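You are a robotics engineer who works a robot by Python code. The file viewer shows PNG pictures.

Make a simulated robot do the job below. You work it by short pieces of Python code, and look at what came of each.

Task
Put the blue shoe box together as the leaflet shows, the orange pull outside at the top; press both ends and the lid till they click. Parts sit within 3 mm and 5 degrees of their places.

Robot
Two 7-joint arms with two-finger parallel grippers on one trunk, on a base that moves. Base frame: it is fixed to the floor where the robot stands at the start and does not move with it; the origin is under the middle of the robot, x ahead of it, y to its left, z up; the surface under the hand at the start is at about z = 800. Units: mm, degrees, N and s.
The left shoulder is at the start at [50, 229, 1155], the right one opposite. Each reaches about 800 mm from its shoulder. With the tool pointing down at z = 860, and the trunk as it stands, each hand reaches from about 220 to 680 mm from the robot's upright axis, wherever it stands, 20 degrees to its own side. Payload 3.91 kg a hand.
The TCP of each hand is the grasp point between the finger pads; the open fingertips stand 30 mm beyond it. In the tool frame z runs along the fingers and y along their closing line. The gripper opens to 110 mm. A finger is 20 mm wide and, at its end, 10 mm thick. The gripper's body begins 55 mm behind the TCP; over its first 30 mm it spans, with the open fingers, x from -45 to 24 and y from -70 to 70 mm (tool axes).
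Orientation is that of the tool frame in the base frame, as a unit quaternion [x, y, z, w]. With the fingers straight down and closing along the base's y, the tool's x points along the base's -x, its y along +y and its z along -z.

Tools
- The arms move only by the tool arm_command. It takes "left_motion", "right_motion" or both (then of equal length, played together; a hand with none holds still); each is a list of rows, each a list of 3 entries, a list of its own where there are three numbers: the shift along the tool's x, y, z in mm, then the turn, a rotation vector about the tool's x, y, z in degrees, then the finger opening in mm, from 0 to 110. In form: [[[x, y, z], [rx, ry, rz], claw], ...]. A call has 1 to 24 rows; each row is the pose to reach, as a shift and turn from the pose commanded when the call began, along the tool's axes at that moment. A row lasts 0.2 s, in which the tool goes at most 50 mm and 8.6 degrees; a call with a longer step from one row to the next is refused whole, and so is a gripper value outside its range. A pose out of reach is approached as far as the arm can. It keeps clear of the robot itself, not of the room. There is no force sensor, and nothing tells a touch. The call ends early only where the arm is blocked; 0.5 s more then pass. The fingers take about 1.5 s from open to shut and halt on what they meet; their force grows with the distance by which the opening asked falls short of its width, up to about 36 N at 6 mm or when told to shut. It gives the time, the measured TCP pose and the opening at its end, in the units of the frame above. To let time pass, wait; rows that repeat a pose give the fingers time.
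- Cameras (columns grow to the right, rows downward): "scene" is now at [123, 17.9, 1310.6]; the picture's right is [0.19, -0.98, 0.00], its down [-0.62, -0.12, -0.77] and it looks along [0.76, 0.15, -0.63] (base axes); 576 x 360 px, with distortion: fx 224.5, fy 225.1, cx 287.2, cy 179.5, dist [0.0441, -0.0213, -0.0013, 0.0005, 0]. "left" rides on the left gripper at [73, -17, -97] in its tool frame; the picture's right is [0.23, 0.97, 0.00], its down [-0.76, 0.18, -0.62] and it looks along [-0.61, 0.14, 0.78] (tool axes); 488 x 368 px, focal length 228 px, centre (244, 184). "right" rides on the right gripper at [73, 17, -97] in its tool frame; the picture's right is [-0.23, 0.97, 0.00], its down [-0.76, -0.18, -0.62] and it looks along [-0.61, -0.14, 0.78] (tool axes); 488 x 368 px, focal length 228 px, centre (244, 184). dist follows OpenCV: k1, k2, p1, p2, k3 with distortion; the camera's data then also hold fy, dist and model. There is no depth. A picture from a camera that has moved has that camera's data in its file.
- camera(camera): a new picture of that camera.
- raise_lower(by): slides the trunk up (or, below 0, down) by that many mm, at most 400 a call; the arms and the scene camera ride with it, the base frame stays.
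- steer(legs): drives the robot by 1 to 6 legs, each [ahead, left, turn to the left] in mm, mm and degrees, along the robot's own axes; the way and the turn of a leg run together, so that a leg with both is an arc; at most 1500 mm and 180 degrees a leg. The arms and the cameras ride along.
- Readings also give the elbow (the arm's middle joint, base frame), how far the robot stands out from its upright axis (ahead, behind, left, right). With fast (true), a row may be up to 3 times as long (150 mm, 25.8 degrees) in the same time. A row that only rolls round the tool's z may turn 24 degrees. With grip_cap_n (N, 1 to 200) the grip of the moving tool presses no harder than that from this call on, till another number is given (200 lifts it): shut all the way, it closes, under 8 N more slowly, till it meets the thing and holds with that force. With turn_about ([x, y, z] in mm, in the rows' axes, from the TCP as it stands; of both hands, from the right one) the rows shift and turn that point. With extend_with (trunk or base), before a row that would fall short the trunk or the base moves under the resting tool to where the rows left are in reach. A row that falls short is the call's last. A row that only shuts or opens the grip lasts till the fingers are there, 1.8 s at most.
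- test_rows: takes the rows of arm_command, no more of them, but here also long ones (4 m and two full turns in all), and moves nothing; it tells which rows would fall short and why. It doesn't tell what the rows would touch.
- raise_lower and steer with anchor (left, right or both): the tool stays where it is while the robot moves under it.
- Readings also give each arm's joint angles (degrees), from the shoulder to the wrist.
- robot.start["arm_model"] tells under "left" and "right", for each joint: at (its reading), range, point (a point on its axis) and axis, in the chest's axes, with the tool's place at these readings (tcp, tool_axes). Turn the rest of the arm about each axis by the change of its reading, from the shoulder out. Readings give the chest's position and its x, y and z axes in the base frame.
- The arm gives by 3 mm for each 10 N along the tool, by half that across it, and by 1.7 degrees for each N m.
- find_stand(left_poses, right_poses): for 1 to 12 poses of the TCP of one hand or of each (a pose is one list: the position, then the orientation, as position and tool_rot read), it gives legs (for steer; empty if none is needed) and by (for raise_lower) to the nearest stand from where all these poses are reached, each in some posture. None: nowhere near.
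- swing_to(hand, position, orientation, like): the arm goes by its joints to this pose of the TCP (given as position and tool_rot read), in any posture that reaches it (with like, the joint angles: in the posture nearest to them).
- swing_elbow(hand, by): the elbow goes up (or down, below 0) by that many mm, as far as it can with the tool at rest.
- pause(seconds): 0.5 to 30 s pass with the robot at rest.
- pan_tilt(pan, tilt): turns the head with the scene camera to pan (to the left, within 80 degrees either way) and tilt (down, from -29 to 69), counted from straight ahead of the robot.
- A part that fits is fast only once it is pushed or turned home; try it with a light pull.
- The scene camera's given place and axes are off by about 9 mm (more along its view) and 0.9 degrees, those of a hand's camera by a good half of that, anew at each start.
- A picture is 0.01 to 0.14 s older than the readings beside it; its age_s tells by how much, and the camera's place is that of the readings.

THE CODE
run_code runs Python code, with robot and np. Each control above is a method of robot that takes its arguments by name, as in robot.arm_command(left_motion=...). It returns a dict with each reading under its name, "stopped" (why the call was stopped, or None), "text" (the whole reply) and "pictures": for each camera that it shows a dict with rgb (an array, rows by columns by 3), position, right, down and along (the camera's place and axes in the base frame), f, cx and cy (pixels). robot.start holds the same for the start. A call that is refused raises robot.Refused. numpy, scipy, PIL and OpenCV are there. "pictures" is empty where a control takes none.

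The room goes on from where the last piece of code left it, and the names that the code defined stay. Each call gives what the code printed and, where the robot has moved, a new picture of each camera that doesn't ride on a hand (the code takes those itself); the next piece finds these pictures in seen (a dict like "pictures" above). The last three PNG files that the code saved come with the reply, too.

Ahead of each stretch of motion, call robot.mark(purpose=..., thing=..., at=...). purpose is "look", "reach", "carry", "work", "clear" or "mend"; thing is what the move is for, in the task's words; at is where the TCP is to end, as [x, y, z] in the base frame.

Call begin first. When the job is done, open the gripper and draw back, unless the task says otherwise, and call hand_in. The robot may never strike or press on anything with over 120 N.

Request:
begin()

```text
The code runs in /workdir/runs/start0.
time_s: 0.0
left_position: [339.9, 240.5, 1065.8]
left_tool_rot: [0.0, 1.0, 0.0, 0.0]
left_finger_gap: 110.1
left_joint angles: [-27.0, 127.5, 38.4, 127.2, 120.0, -74.9, 54.1]
left_elbow: [153.7, 469.0, 1325.2]
right_position: [500.4, -79.9, 1077.7]
right_tool_rot: [0.0, 1.0, -0.001, 0.0]
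right_finger_gap: 109.8
right_joint angles: [92.7, 20.8, -73.2, 82.0, -90.0, 107.9, -118.5]
right_elbow: [348.9, -322.8, 1174.7]
trunk travel left (down, up): [-375.0, 128.0]
robot x, y, heading: [-0.5, -0.8, -0.0]
stands out: [546.0, 295.0, 540.0, 391.0]
chest position: [-0.4, 0.4, 1155.7]
chest axes: [[1.0, 0.0, 0.0], [0.0, 1.0, 0.0], [0.0, 0.0, 1.0]]
head pan, tilt: [10.8, 39.2]
at 0 s; pictures: scene
```

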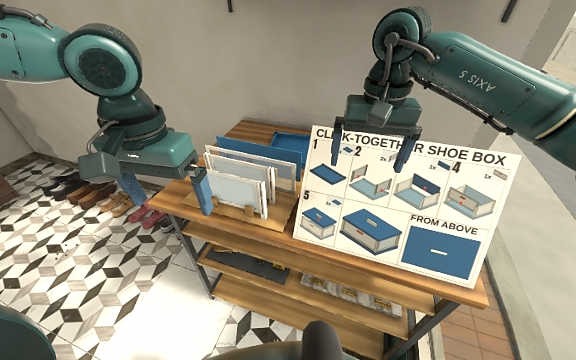

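```python
from PIL import Image
import cv2, os
print(robot.start.keys())
print(robot.start['arm_model'])
def save(p,name,scale=2,crop=None):
    im=Image.fromarray(p['rgb'])
    if crop: im=im.crop(crop)
    im=im.resize((int(im.width*scale),int(im.height*scale)),Image.LANCZOS)
    im.save(name)
P={}
for c in ['scene','left','right']:
    r=robot.camera(camera=c)
    P[c]=r['pictures'][c]
    print({k:v for k,v in P[c].items() if k!='rgb'})
save(P['scene'],'s.png',3)
save(P['left'],'l.png',2)
save(P['right'],'r.png',2)
print(os.listdir('.'))
```

```text
dict_keys(['stopped', 'text', 'time_s', 'left_position', 'left_tool_rot', 'left_finger_gap', 'left_joint angles', 'left_elbow', 'right_position', 'right_tool_rot', 'right_finger_gap', 'right_joint angles', 'right_elbow', 'trunk travel left (down, up)', 'robot x, y, heading', 'stands out', 'chest position', 'chest axes', 'head pan, tilt', 'pictures', 'arm_model'])
{'left': {'at': [-26.96, 127.46, 38.43, 127.21, 119.99, -74.89, 54.08], 'range': [[-66.0, 170.0], [-23.0, 147.0], [-147.0, 147.0], [2.0, 144.0], [-164.0, 164.0], [-115.0, 115.0], [-172.0, 172.0]], 'point': [[50.0, 164.6, 0.0], [50.0, 229.0, 0.0], [75.6, 302.8, 50.4], [153.9, 467.5, 169.8], [223.9, 400.6, 154.4], [339.7, 241.2, 101.3], [339.7, 241.2, 46.3]], 'axis': [[0.0, -1.0, 0.0], [0.8914, 0.0, -0.4533], [-0.2757, -0.7937, -0.5422], [0.2722, 0.4765, -0.836], [-0.5675, 0.7811, 0.2605], [-0.8091, -0.5876, -0.0005], [-0.0006, -0.0001, 1.0]], 'slides': [False, False, False, False, False, False, False], 'tcp': [339.8, 241.2, -88.7], 'tool_axes': [[-1.0, -0.0012, -0.0006], [-0.0012, 1.0, 0.0001], [0.0006, 0.0001, -1.0]]}, 'right': {'at': [92.66, 20.83, -73.17, 81.96, -90.0, 107.95, -118.52], 'range': [[-66.0, 170.0], [-23.0, 147.0], [-147.0, 147.0], [2.0, 144.0], [-164.0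, 164.0], [-115.0, 115.0], [-172.0, 172.0]], 'point': [[50.0, -164.6, 0.0], [50.0, -229.0, 0.0], [136.8, -262.1, 4.0], [346.0, -321.3, 19.5], [407.1, -250.6, 49.1], [499.7, -80.1, 111.9], [499.7, -80.1, 56.9]], 'axis': [[0.0, -1.0, 0.0], [0.0463, 0.0, -0.9989], [0.9336, -0.3556, 0.0433], [-0.1472, -0.2705, 0.9514], [0.454, 0.8361, 0.308], [-0.8787, 0.4773, -0.0002], [0.0001, -0.0002, -1.0]], 'slides': [False, False, False, False, False, False, False], 'tcp': [499.8, -80.1, -78.1], 'tool_axes': [[-1.0, -0.0002, -0.0001], [-0.0002, 1.0, -0.0002], [0.0001, -0.0002, -1.0]]}}
{'position': array([ 123. ,   17.9, 1310.6]), 'right': array([ 0.188 , -0.9822,  0.    ]), 'down': array([-0.6211, -0.1189, -0.7746]), 'along': array([ 0.7608,  0.1456, -0.6324]), 'f': 224.5, 'cx': 287.2, 'cy': 179.5, 'fy': 225.1, 'dist': array([ 0.0441, -0.0213, -0.0013,  0.0005,  0.    ]), 'model': 'radial', 'age_s': 0.044}
{'position': array([ 267.5,  224.5, 1162.3]), 'right': array([-0.2287,  0.9735, -0.0012]), 'down': array([0.7605, 0.1794, 0.6241]), 'along': array([ 0.6077,  0.1419, -0.7814]), 'f': 227.7, 'cx': 244.0, 'cy': 184.0, 'age_s': 0.017}
{'position': array([ 426.5,  -62.8, 1174.2]), 'right': array([0.2283, 0.9736, 0.001 ]), 'down': array([ 0.7613, -0.1791,  0.6232]), 'along': array([ 0.6069, -0.1415, -0.782 ]), 'f': 227.7, 'cx': 244.0, 'cy': 184.0, 'age_s': 0.027}
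['now.json', '.link', 'r.png', '.new', '.mark', 's.png', '.shown', 'l.png', 'printed.txt', 'pics']
at 0 s; pictures: s.png, l.png, r.png
```

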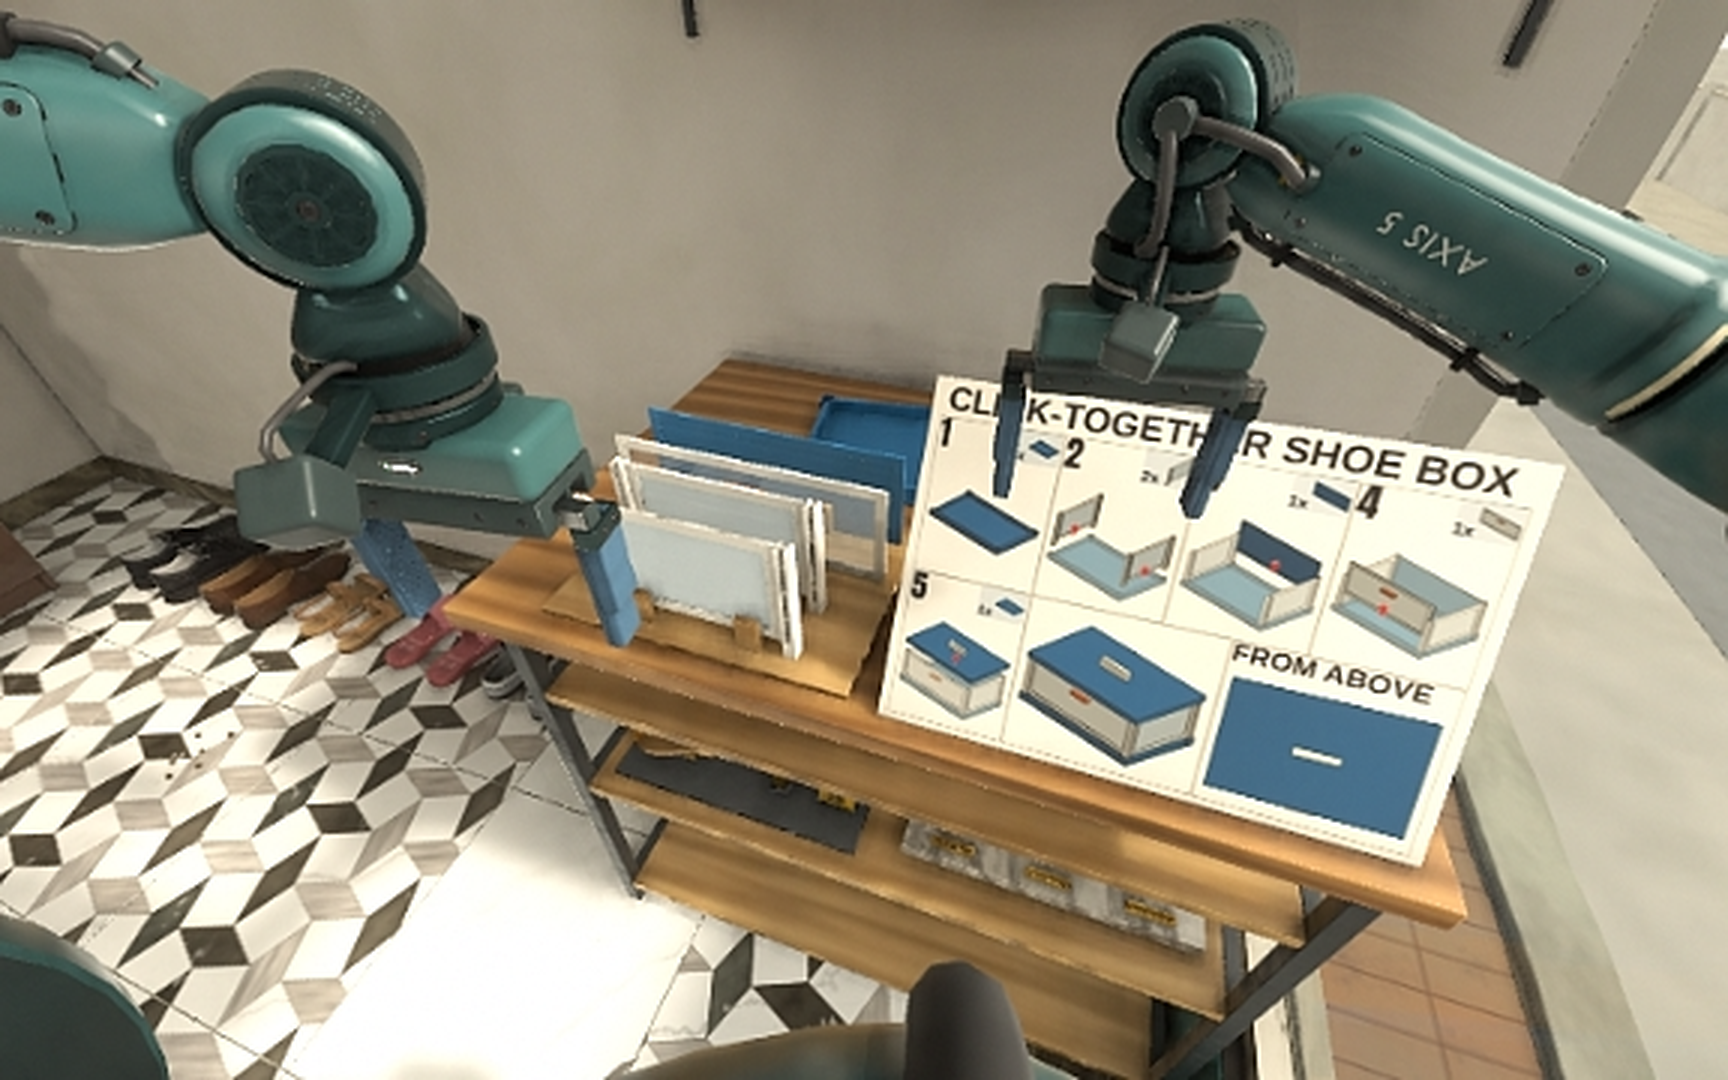

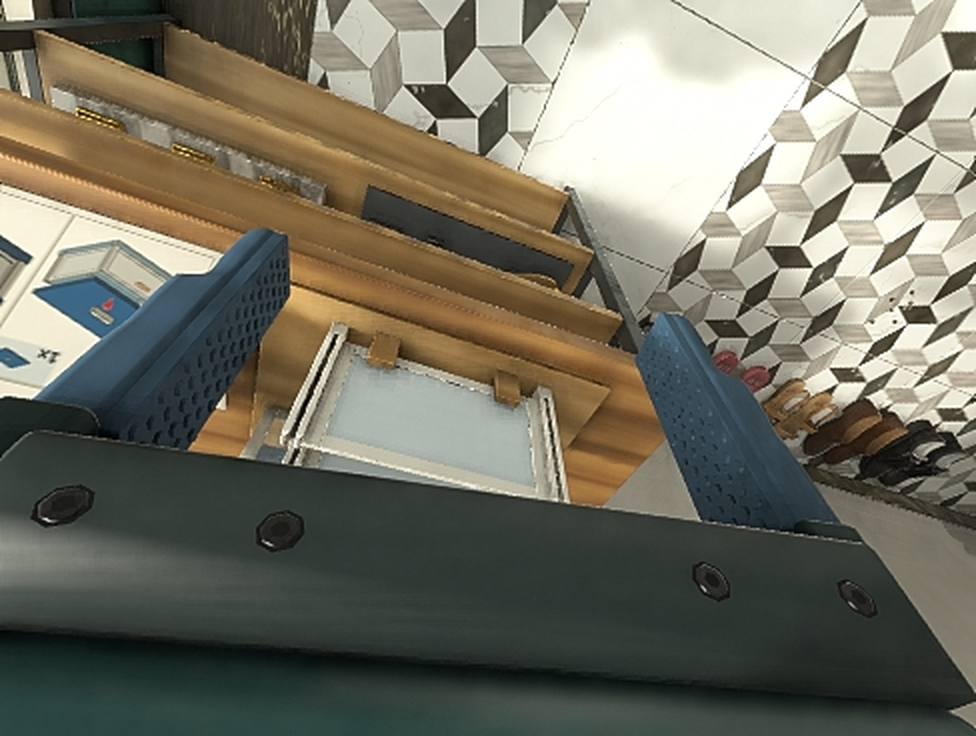

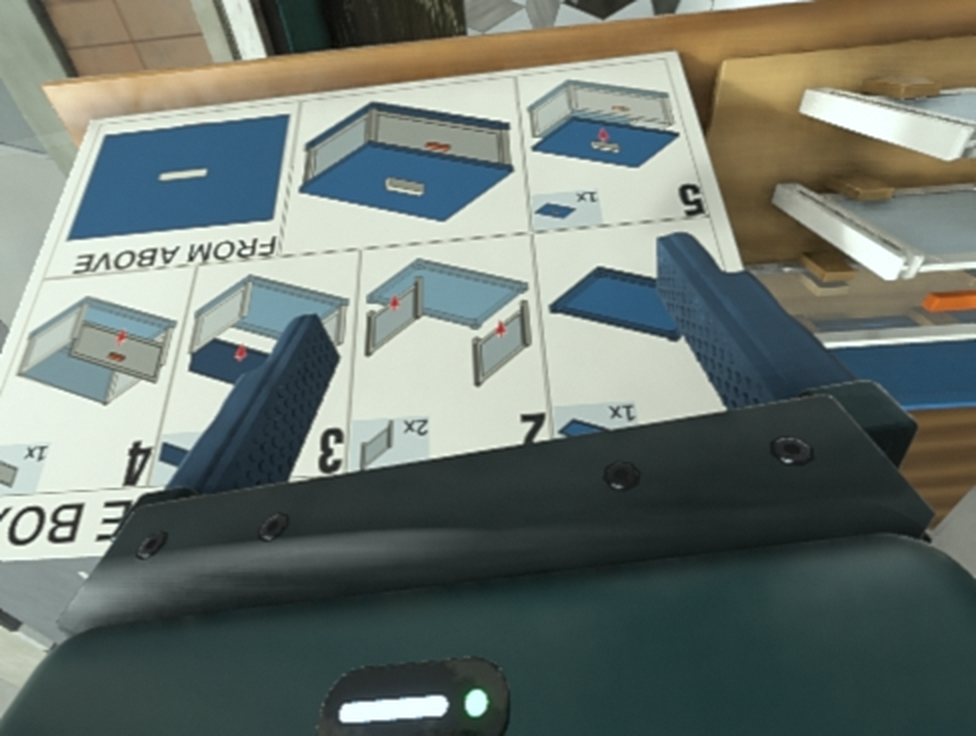

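```python
save(P['scene'],'s.png',6,(285,115,530,295))
save(P['scene'],'s2.png',8,(170,110,330,240))
im=Image.fromarray(P['right']['rgb'][::-1,::-1]).crop((0,100,488,368)); im=im.resize((488*4,268*4),Image.LANCZOS); im.save('r.png')
```

```text
at 0 s; pictures: s.png, s2.png, r.png
```

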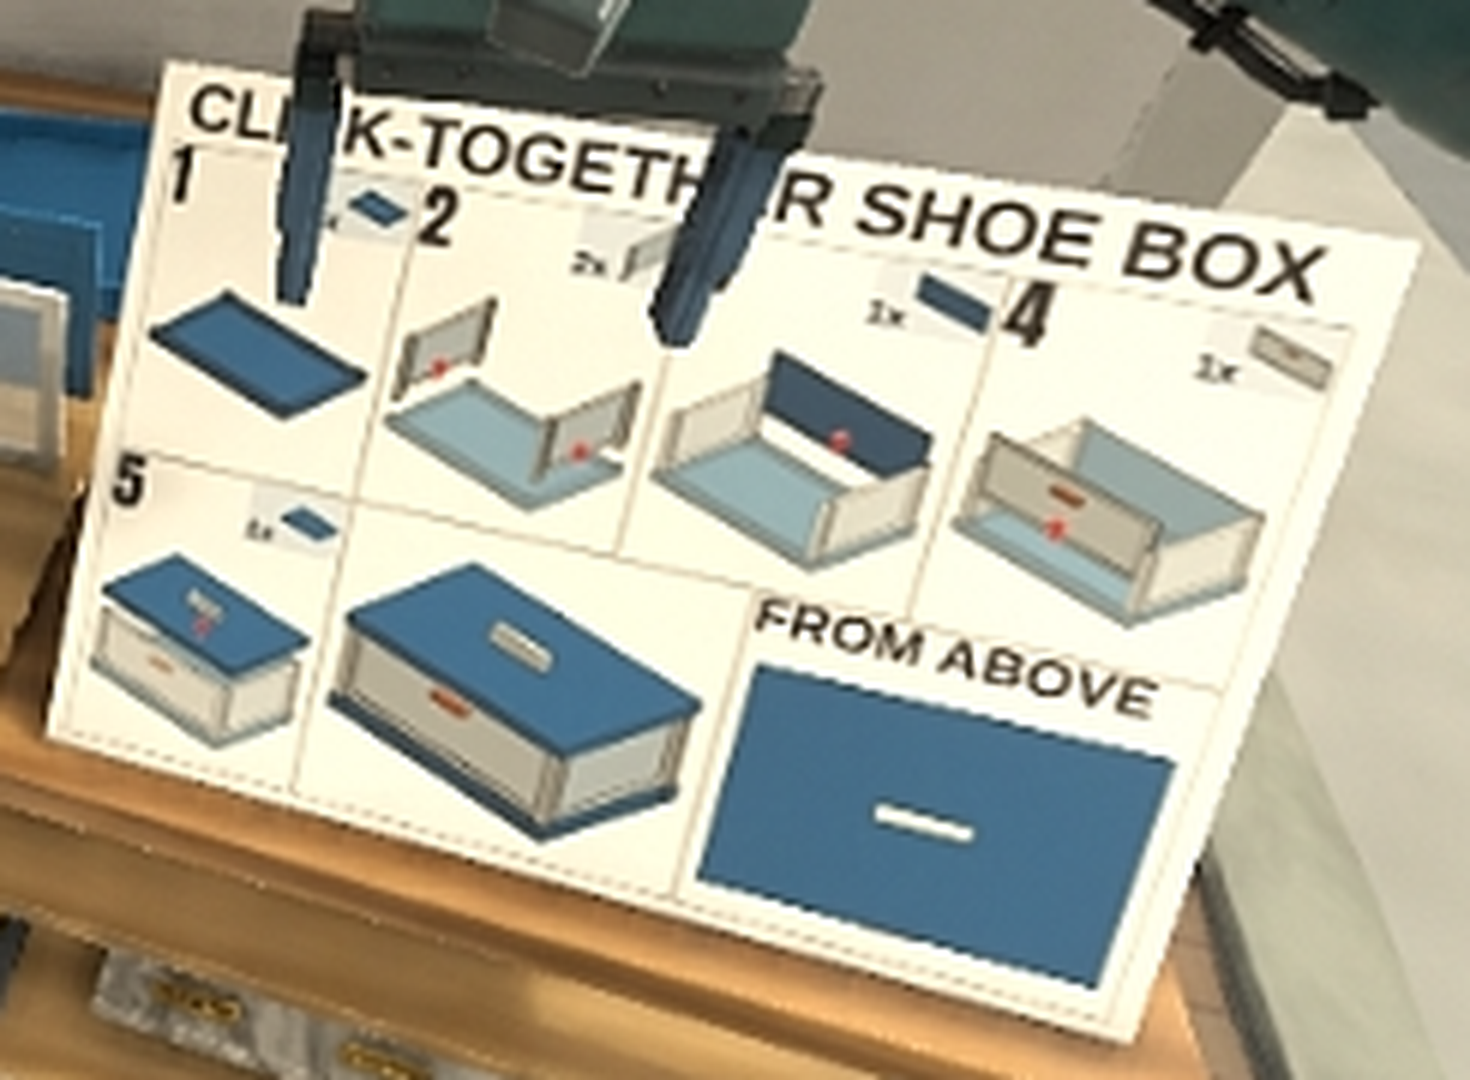

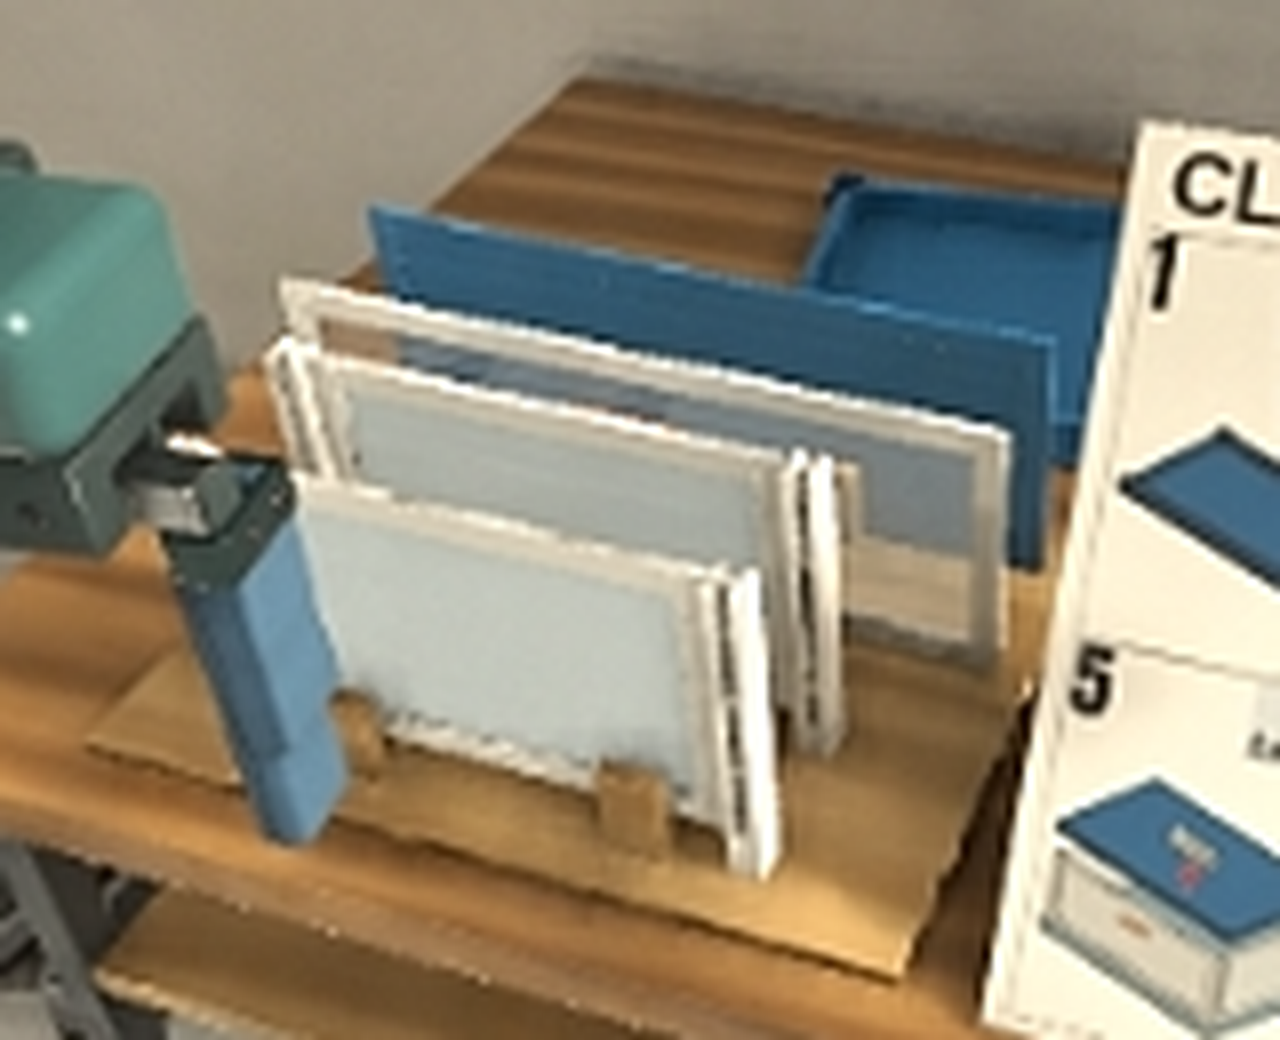

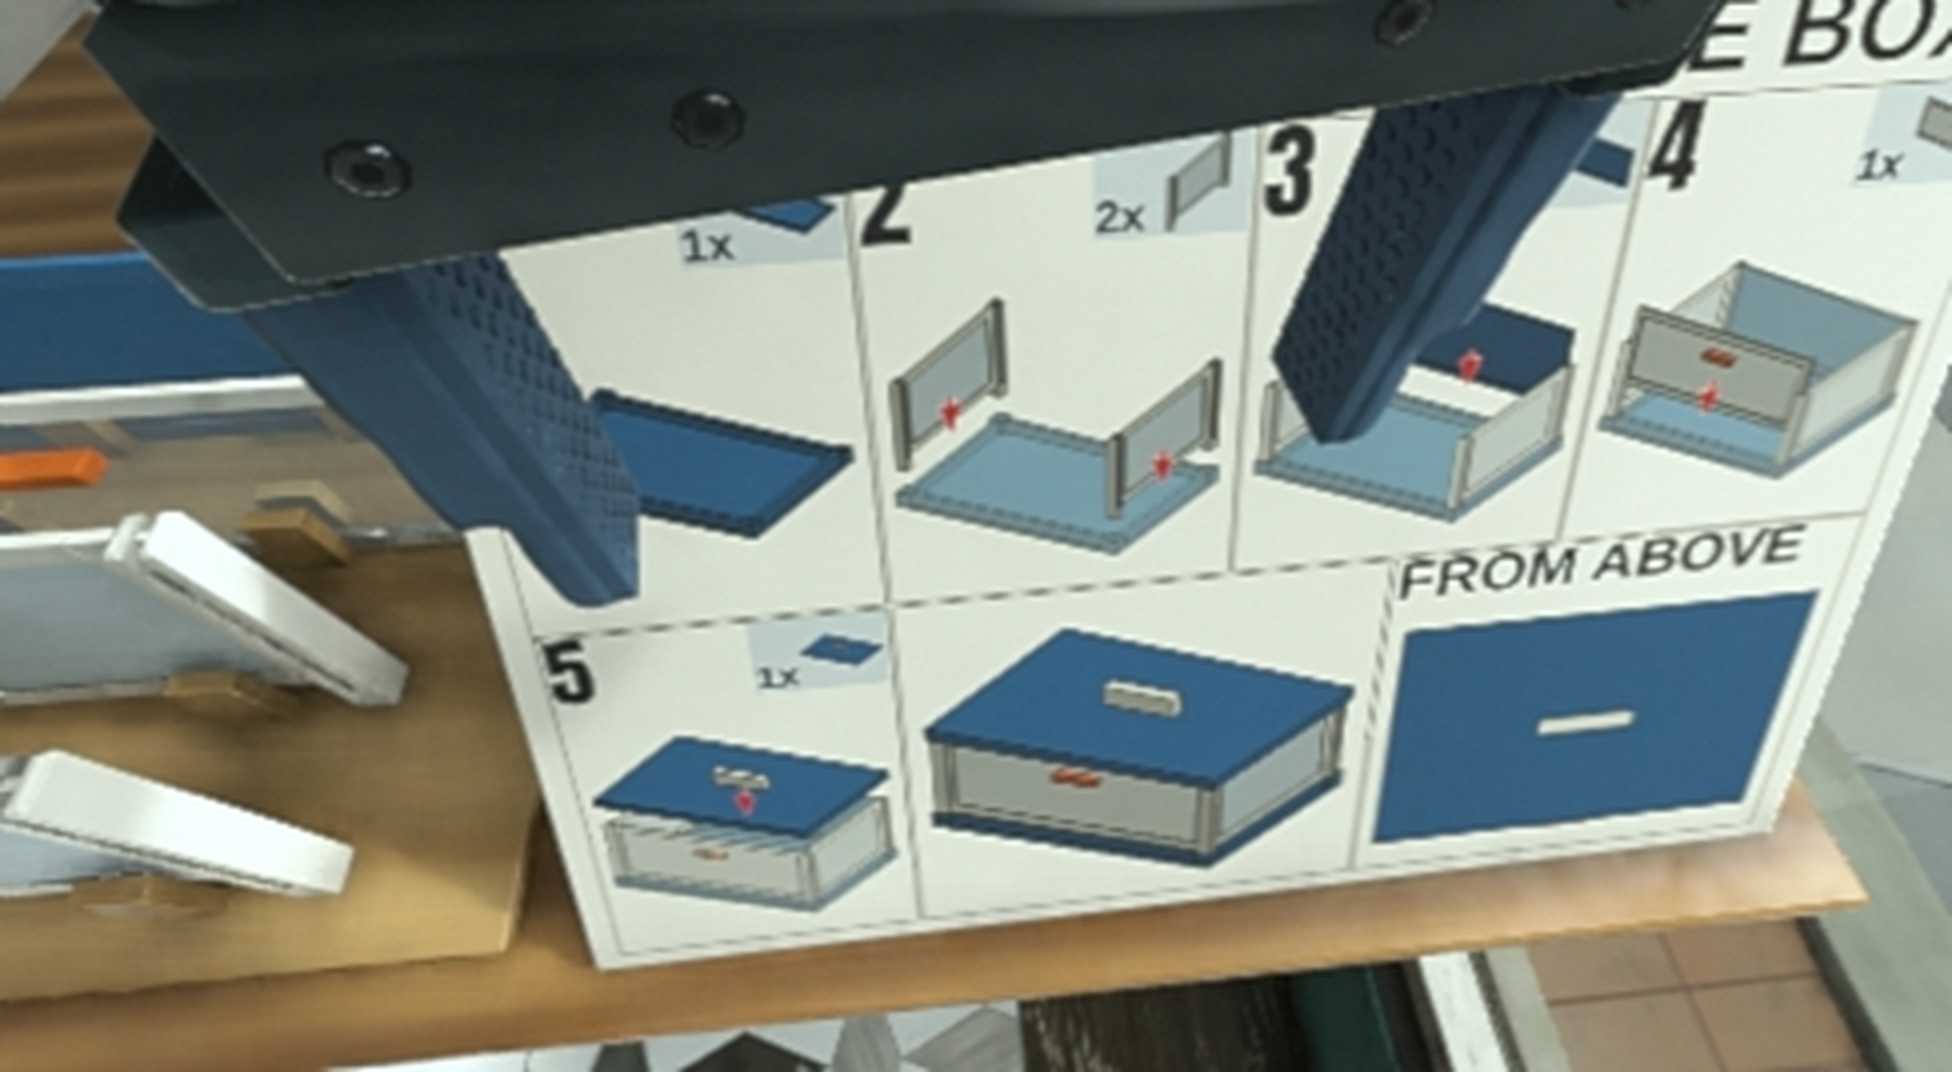

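```python
from scipy.spatial.transform import Rotation as R
np.set_printoptions(precision=1,suppress=True)
def ray(p,u,v):
    if 'dist' in p:
        K=np.array([[p['f'],0,p['cx']],[0,p['fy'],p['cy']],[0,0,1]])
        x,y=cv2.undistortPoints(np.array([[[u,v]]],float),K,np.array(p['dist']))[0,0]
    else:
        x,y=(u-p['cx'])/p['f'],(v-p['cy'])/p['f']
    d=np.array(p['right'])*x+np.array(p['down'])*y+np.array(p['along'])
    return np.array(p['position'],float),d/np.linalg.norm(d)
def onz(p,u,v,z):
    o,d=ray(p,u,v); return o+d*(z-o[2])/d[2]
def proj(p,X):
    X=np.atleast_2d(np.array(X,float))-p['position']
    c=np.stack([X@p['right'],X@p['down'],X@p['along']],1)
    if 'dist' in p:
        K=np.array([[p['f'],0,p['cx']],[0,p['fy'],p['cy']],[0,0,1]])
        return cv2.projectPoints(c,np.zeros(3),np.zeros(3),K,np.array(p['dist']))[0][:,0]
    return np.stack([c[:,0]/c[:,2]*p['f']+p['cx'],c[:,1]/c[:,2]*p['f']+p['cy']],1)
def tri(obs):
    A=np.zeros((3,3));b=np.zeros(3);rs=[]
    for p,u,v in obs:
        o,d=ray(p,u,v);M=np.eye(3)-np.outer(d,d);A+=M;b+=M@o;rs.append((o,M))
    X=np.linalg.solve(A,b)
    return X,[round(float(np.linalg.norm(M@(X-o))),1) for o,M in rs]
S=P['scene']
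for n,(u,v) in dict(shelfFL=(445/3,603/3),shelfFR=(1465/3,915/3),shelfBL=(727/3,360/3),leafBL=(878/3,712/3),leafBR=(1422/3,866/3),rackFL=(541/3,610/3),rackFR=(850/3,693/3),baseBL=(822/3,398/3)).items():
    print(n,onz(S,u,v,800))
print('leaf BL',tri([(S,878/3,712/3),(P['right'],675/2,51/2)]))
print('leaf BR',tri([(S,1422/3,866/3),(P['right'],90/2,120/2)]))
print('shelf FR',tri([(S,1465/3,915/3),(P['right'],42/2,85/2)]))
print('rackFR',tri([(S,850/3,693/3),(P['right'],722/2,61/2)]))
print('rackFL',tri([(S,541/3,610/3),(P['left'],610/2,387/2)]))
print('end1 top right',tri([(S,170+745/8,110+572/8),(P['right'],965/2,155/2),(P['left'],283/2,440/2)]))
print('end2 top right',tri([(S,170+825/8,110+457/8),(P['right'],890/2,277/2)]))
for z in (950,1000,1050):
    print(z,onz(S,937/3,376/3,z),onz(S,1565/3,466/3,z))
```

```text
shelfFL [547.7 549.1 800. ]
shelfFR [ 406.3 -359.1  800. ]
shelfBL [1178.9  461.1  800. ]
leafBL [495.4  74.  800. ]
leafBR [ 438.5 -344.4  800. ]
rackFL [556.8 444.7 800. ]
rackFR [511.4 103.3 800. ]
baseBL [1074.1  264.6  800. ]
leaf BL (array([481.4,  62.6, 810.9]), [11.0, 11.0])
leaf BR (array([ 423.7, -331.2,  828.5]), [5.7, 5.7])
shelf FR (array([ 398.8, -353. ,  819.1]), [6.4, 6.4])
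rackFR (array([494. ,  91.4, 814.2]), [10.4, 10.4])
rackFL (array([487.1, 378.5, 878.8]), [2.2, 2.2])
end1 top right (array([528.7, 146. , 951.3]), [11.6, 6.8, 5.7])
end2 top right (array([608.3, 146.5, 935.4]), [9.2, 9.2])
950 [874.1  70.  950. ] [ 786.9 -532.7  950. ]
1000 [ 770.    62.8 1000. ] [ 694.8 -456.4 1000. ]
1050 [ 665.8   55.6 1050. ] [ 602.8 -380.  1050. ]
at 0 s; pictures: none, as the robot has not moved
```

```python
for n,(u,v) in dict(red1=(390/3,660/3),red2=(435/3,682/3),sneaker=(490/3,695/3),tan=(345/3,648/3),brown=(215/3,605/3),black=(140/3,585/3),corner=(105/3,470/3),legFL=(635/3,893/3),wallb=(250/3,520/3)).items():
    print(n,onz(S,u,v,0))
print(onz(P['left'],568/2,188/2,0))
dq=[0,1,0,0]
for pos in ([950,250,930],[950,100,930],[1030,100,930]):
    r=robot.find_stand(left_poses=[pos+dq]); print(pos,r['text'])
r=robot.find_stand(right_poses=[[950,-50,930]+dq]); print(r['text'])
```

```text
red1 [1009.2 1382.4    0. ]
red2 [ 968.2 1228.3    0. ]
sneaker [ 957.2 1076.1    0. ]
tan [1023.2 1520.5    0. ]
brown [1091.9 1976.1    0. ]
black [1118.4 2250.6    0. ]
corner [1570.  2933.2    0. ]
legFL [599. 538.   0.]
wallb [1427.4 2206.9    0. ]
[569.2 498.    0. ]
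[950, 250, 930] legs: [[225.0, 375.0, 0.0], [0.0, 0.0, -90.0]]
by: 0.0
[950, 100, 930] legs: [[150.0, 0.0, 0.0], [0.0, 0.0, -60.0]]
by: 0.0
[1030, 100, 930] legs: None
by: None
legs: [[150.0, 0.0, 0.0], [0.0, 0.0, 60.0]]
by: 0.0
at 0 s; pictures: scene
```

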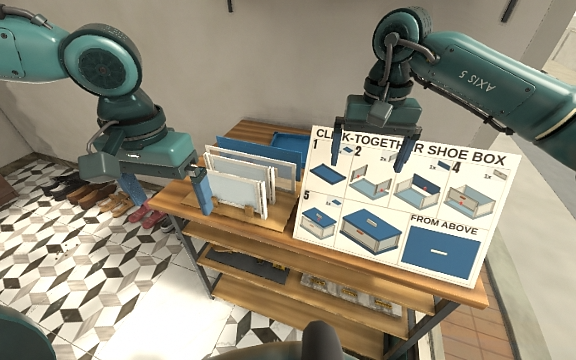

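```python
LOG=[]   # all pictures with the readings beside them
def snap(c,tag=''):
    r=robot.camera(camera=c); p=dict(r['pictures'][c]); p['cam']=c; p['tag']=tag
    p['r']={k:v for k,v in r.items() if k not in('pictures','text')}
    LOG.append(p); return p
for c in ['scene','left','right']: snap(c,'start')
print(LOG[0]['r'])
robot.mark(purpose='look',thing='shoe box base and lid',at=[490,400,1190])
r=robot.raise_lower(by=125); print(r['text'])
for c in ['scene','left','right']: snap(c,'raised')
r=robot.steer(legs=[[120,210,-9]]); print(r['text'])
for c in ['scene','left','right']: snap(c,'near')
save(LOG[-3],'s.png',3);save(LOG[-2],'l.png',2);save(LOG[-1],'r.png',3)
```

```text
{'stopped': None, 'taken': ''}
time_s: 2.1
left_position: [339.6, 241.5, 1190.5]
left_tool_rot: [0.0, 1.0, 0.0, 0.0]
left_finger_gap: 110.1
left_joint angles: [-26.8, 127.5, 38.4, 127.2, 120.2, -75.0, 54.0]
left_elbow: [152.1, 464.7, 1449.3]
right_position: [500.5, -80.4, 1201.8]
right_tool_rot: [0.0, 1.0, -0.001, 0.0]
right_finger_gap: 109.8
right_joint angles: [92.8, 20.8, -73.2, 81.9, -89.9, 108.0, -118.5]
right_elbow: [346.9, -321.3, 1300.0]
trunk travel left (down, up): [-500.0, 3.0]
robot x, y, heading: [-0.5, -0.8, -0.0]
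stands out: [546.0, 295.0, 539.0, 390.0]
chest position: [0.4, -0.3, 1278.5]
chest axes: [[1.0, 0.0, -0.0002], [0.0, 1.0, -0.0001], [0.0002, 0.0001, 1.0]]
head pan, tilt: [10.8, 39.2]
time_s: 4.6
left_position: [506.1, 378.8, 1191.2]
left_tool_rot: [0.078, 0.997, 0.0, 0.0]
left_finger_gap: 110.1
left_joint angles: [-26.7, 127.5, 38.4, 127.1, 120.3, -75.0, 53.9]
left_elbow: [358.9, 629.6, 1451.0]
right_position: [615.3, 38.1, 1201.5]
right_tool_rot: [0.078, 0.997, 0.0, 0.0]
right_finger_gap: 109.8
right_joint angles: [92.8, 20.8, -73.1, 81.8, -89.9, 108.1, -118.5]
right_elbow: [427.9, -177.1, 1298.7]
trunk travel left (down, up): [-499.0, 4.0]
robot x, y, heading: [134.8, 192.4, -8.8]
stands out: [545.0, 295.0, 539.0, 391.0]
chest position: [133.3, 193.8, 1278.2]
chest axes: [[0.9878, -0.156, 0.0007], [0.156, 0.9878, 0.0004], [-0.0008, -0.0002, 1.0]]
head pan, tilt: [10.8, 39.2]
at 5 s; pictures: scene, s.png, l.png, r.png
```

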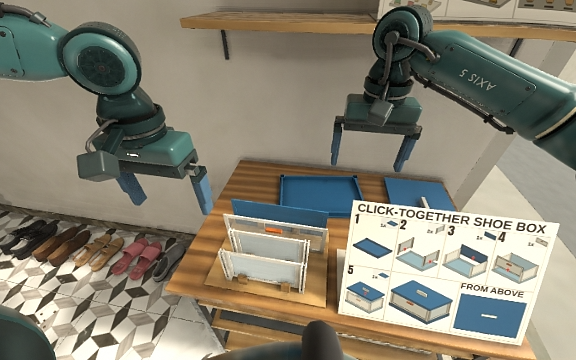

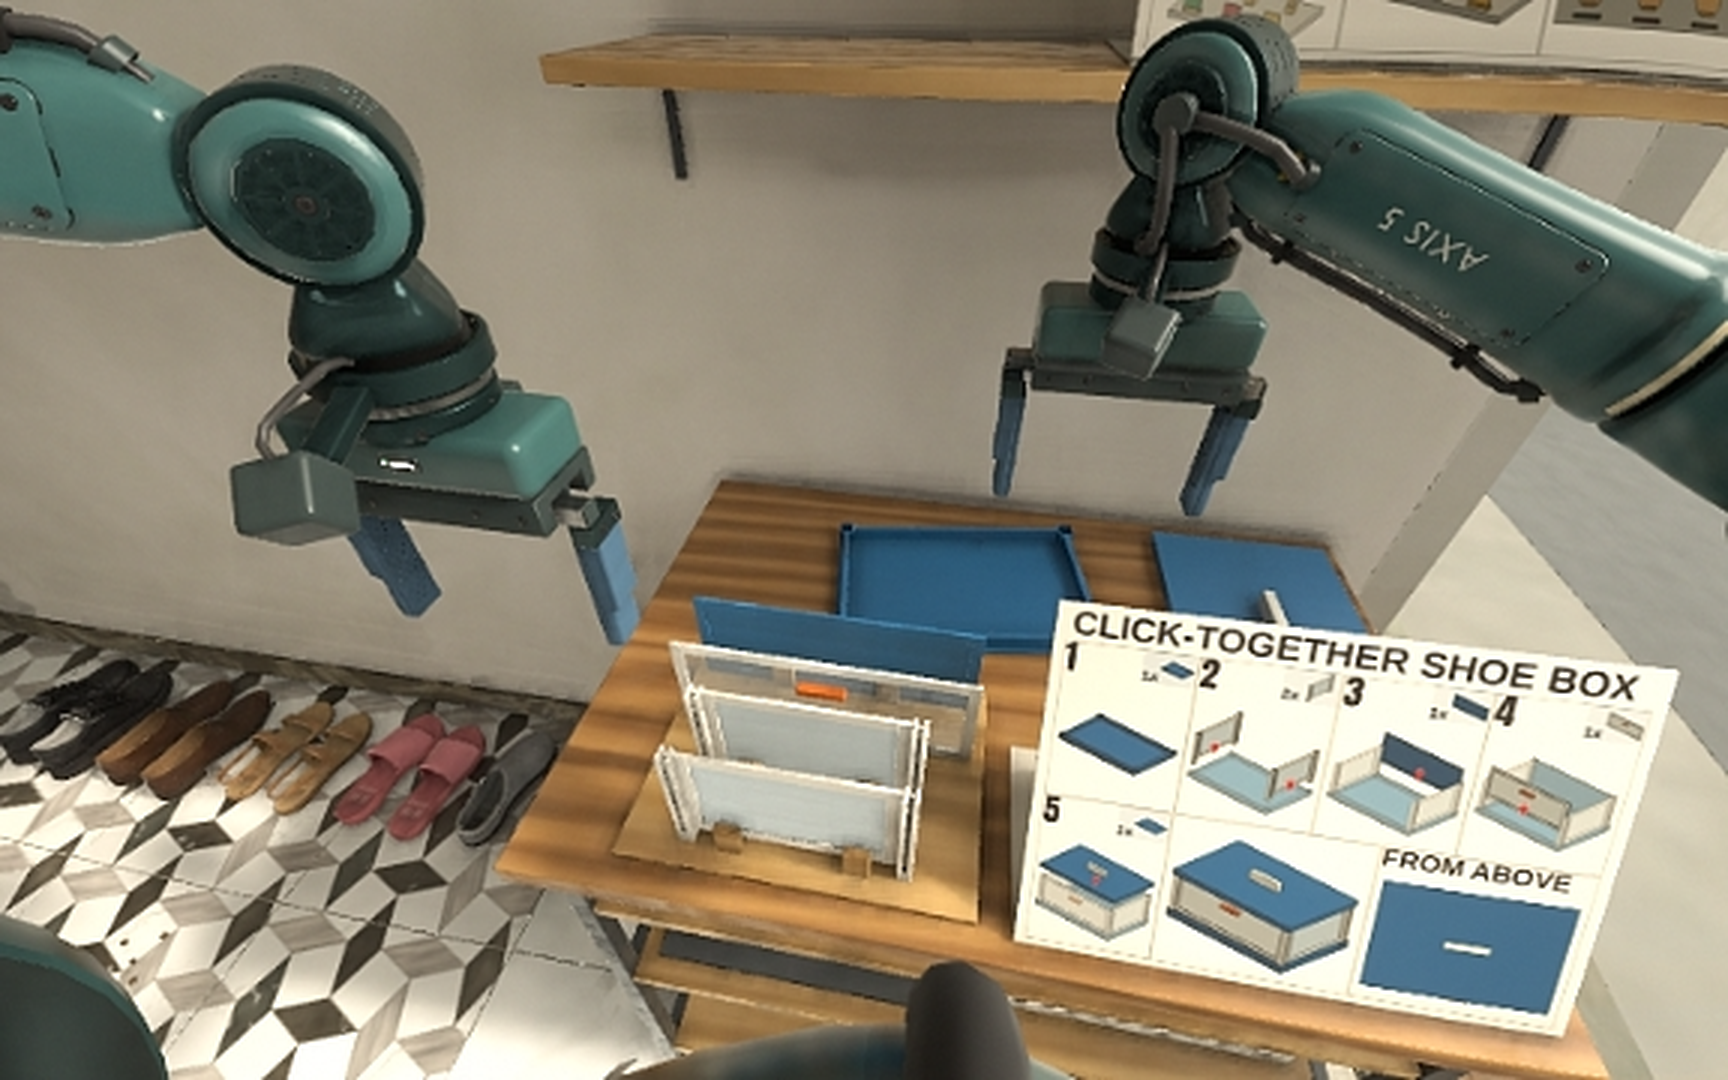

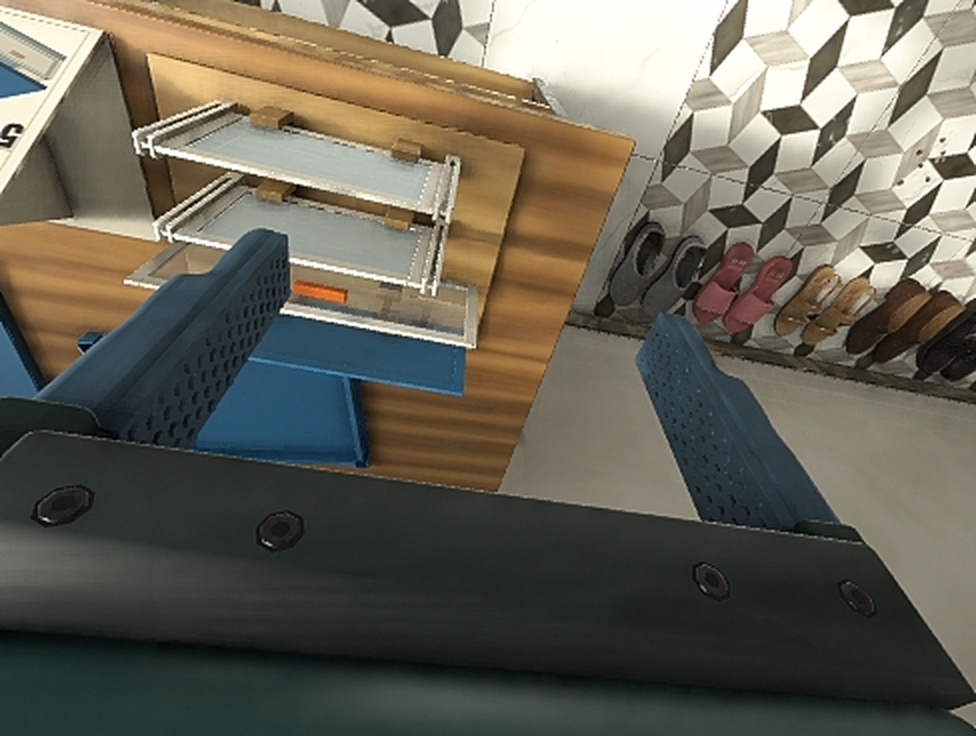

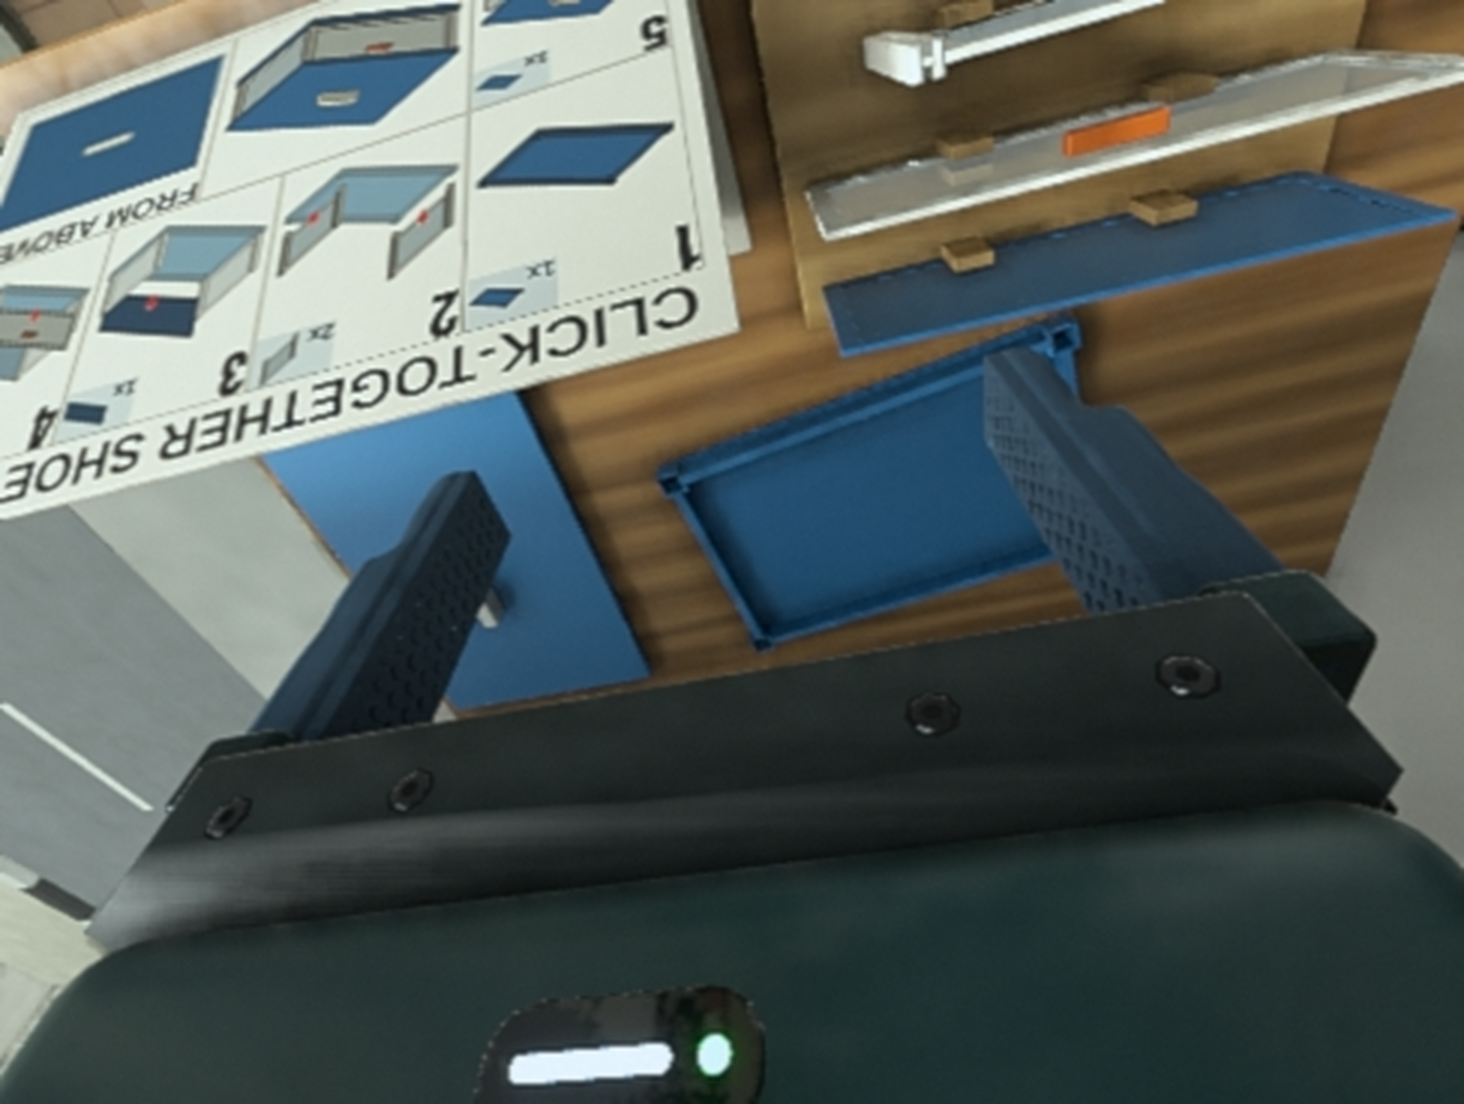

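```python
from PIL import ImageDraw
def zoom(p,box,scale,name,pts=None,lines=None,gamma=1.0,grid=10,interp=Image.BICUBIC):
    x0,y0,x1,y1=box
    a=p['rgb']
    if gamma!=1: a=(255*(a/255.)**gamma).astype(np.uint8)
    im=Image.fromarray(a).crop(box).resize(((x1-x0)*scale,(y1-y0)*scale),interp)
    d=ImageDraw.Draw(im)
    T=lambda u,v:((u-x0+0.5)*scale,(v-y0+0.5)*scale)
    if grid:
        for u in range((x0//grid+1)*grid,x1,grid):
            X=T(u,0)[0]; d.line([(X,0),(X,8)],fill=(255,255,0)); d.text((X-8,9),str(u),fill=(255,255,0))
        for v in range((y0//grid+1)*grid,y1,grid):
            Y=T(0,v)[1]; d.line([(0,Y),(8,Y)],fill=(255,255,0)); d.text((10,Y-5),str(v),fill=(255,255,0))
    if lines is not None:
        for l in lines:
            col=l[2] if len(l)>2 else (255,0,0)
            q=proj(p,np.linspace(l[0],l[1],8)); d.line([T(*k) for k in q],fill=col,width=1)
    if pts is not None:
        for u,v in pts:
            X,Y=T(u,v); d.ellipse([X-3,Y-3,X+3,Y+3],outline=(255,0,0))
    if name: im.save(name)
    return im
zoom(LOG[8],(200,0,400,230),6,'a.png',gamma=0.7)
zoom(LOG[7],(50,15,280,245),6,'b.png')
zoom(LOG[6],(195,150,470,320),6,'c.png')
```

```text
at 5 s; pictures: a.png, b.png, c.png
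```

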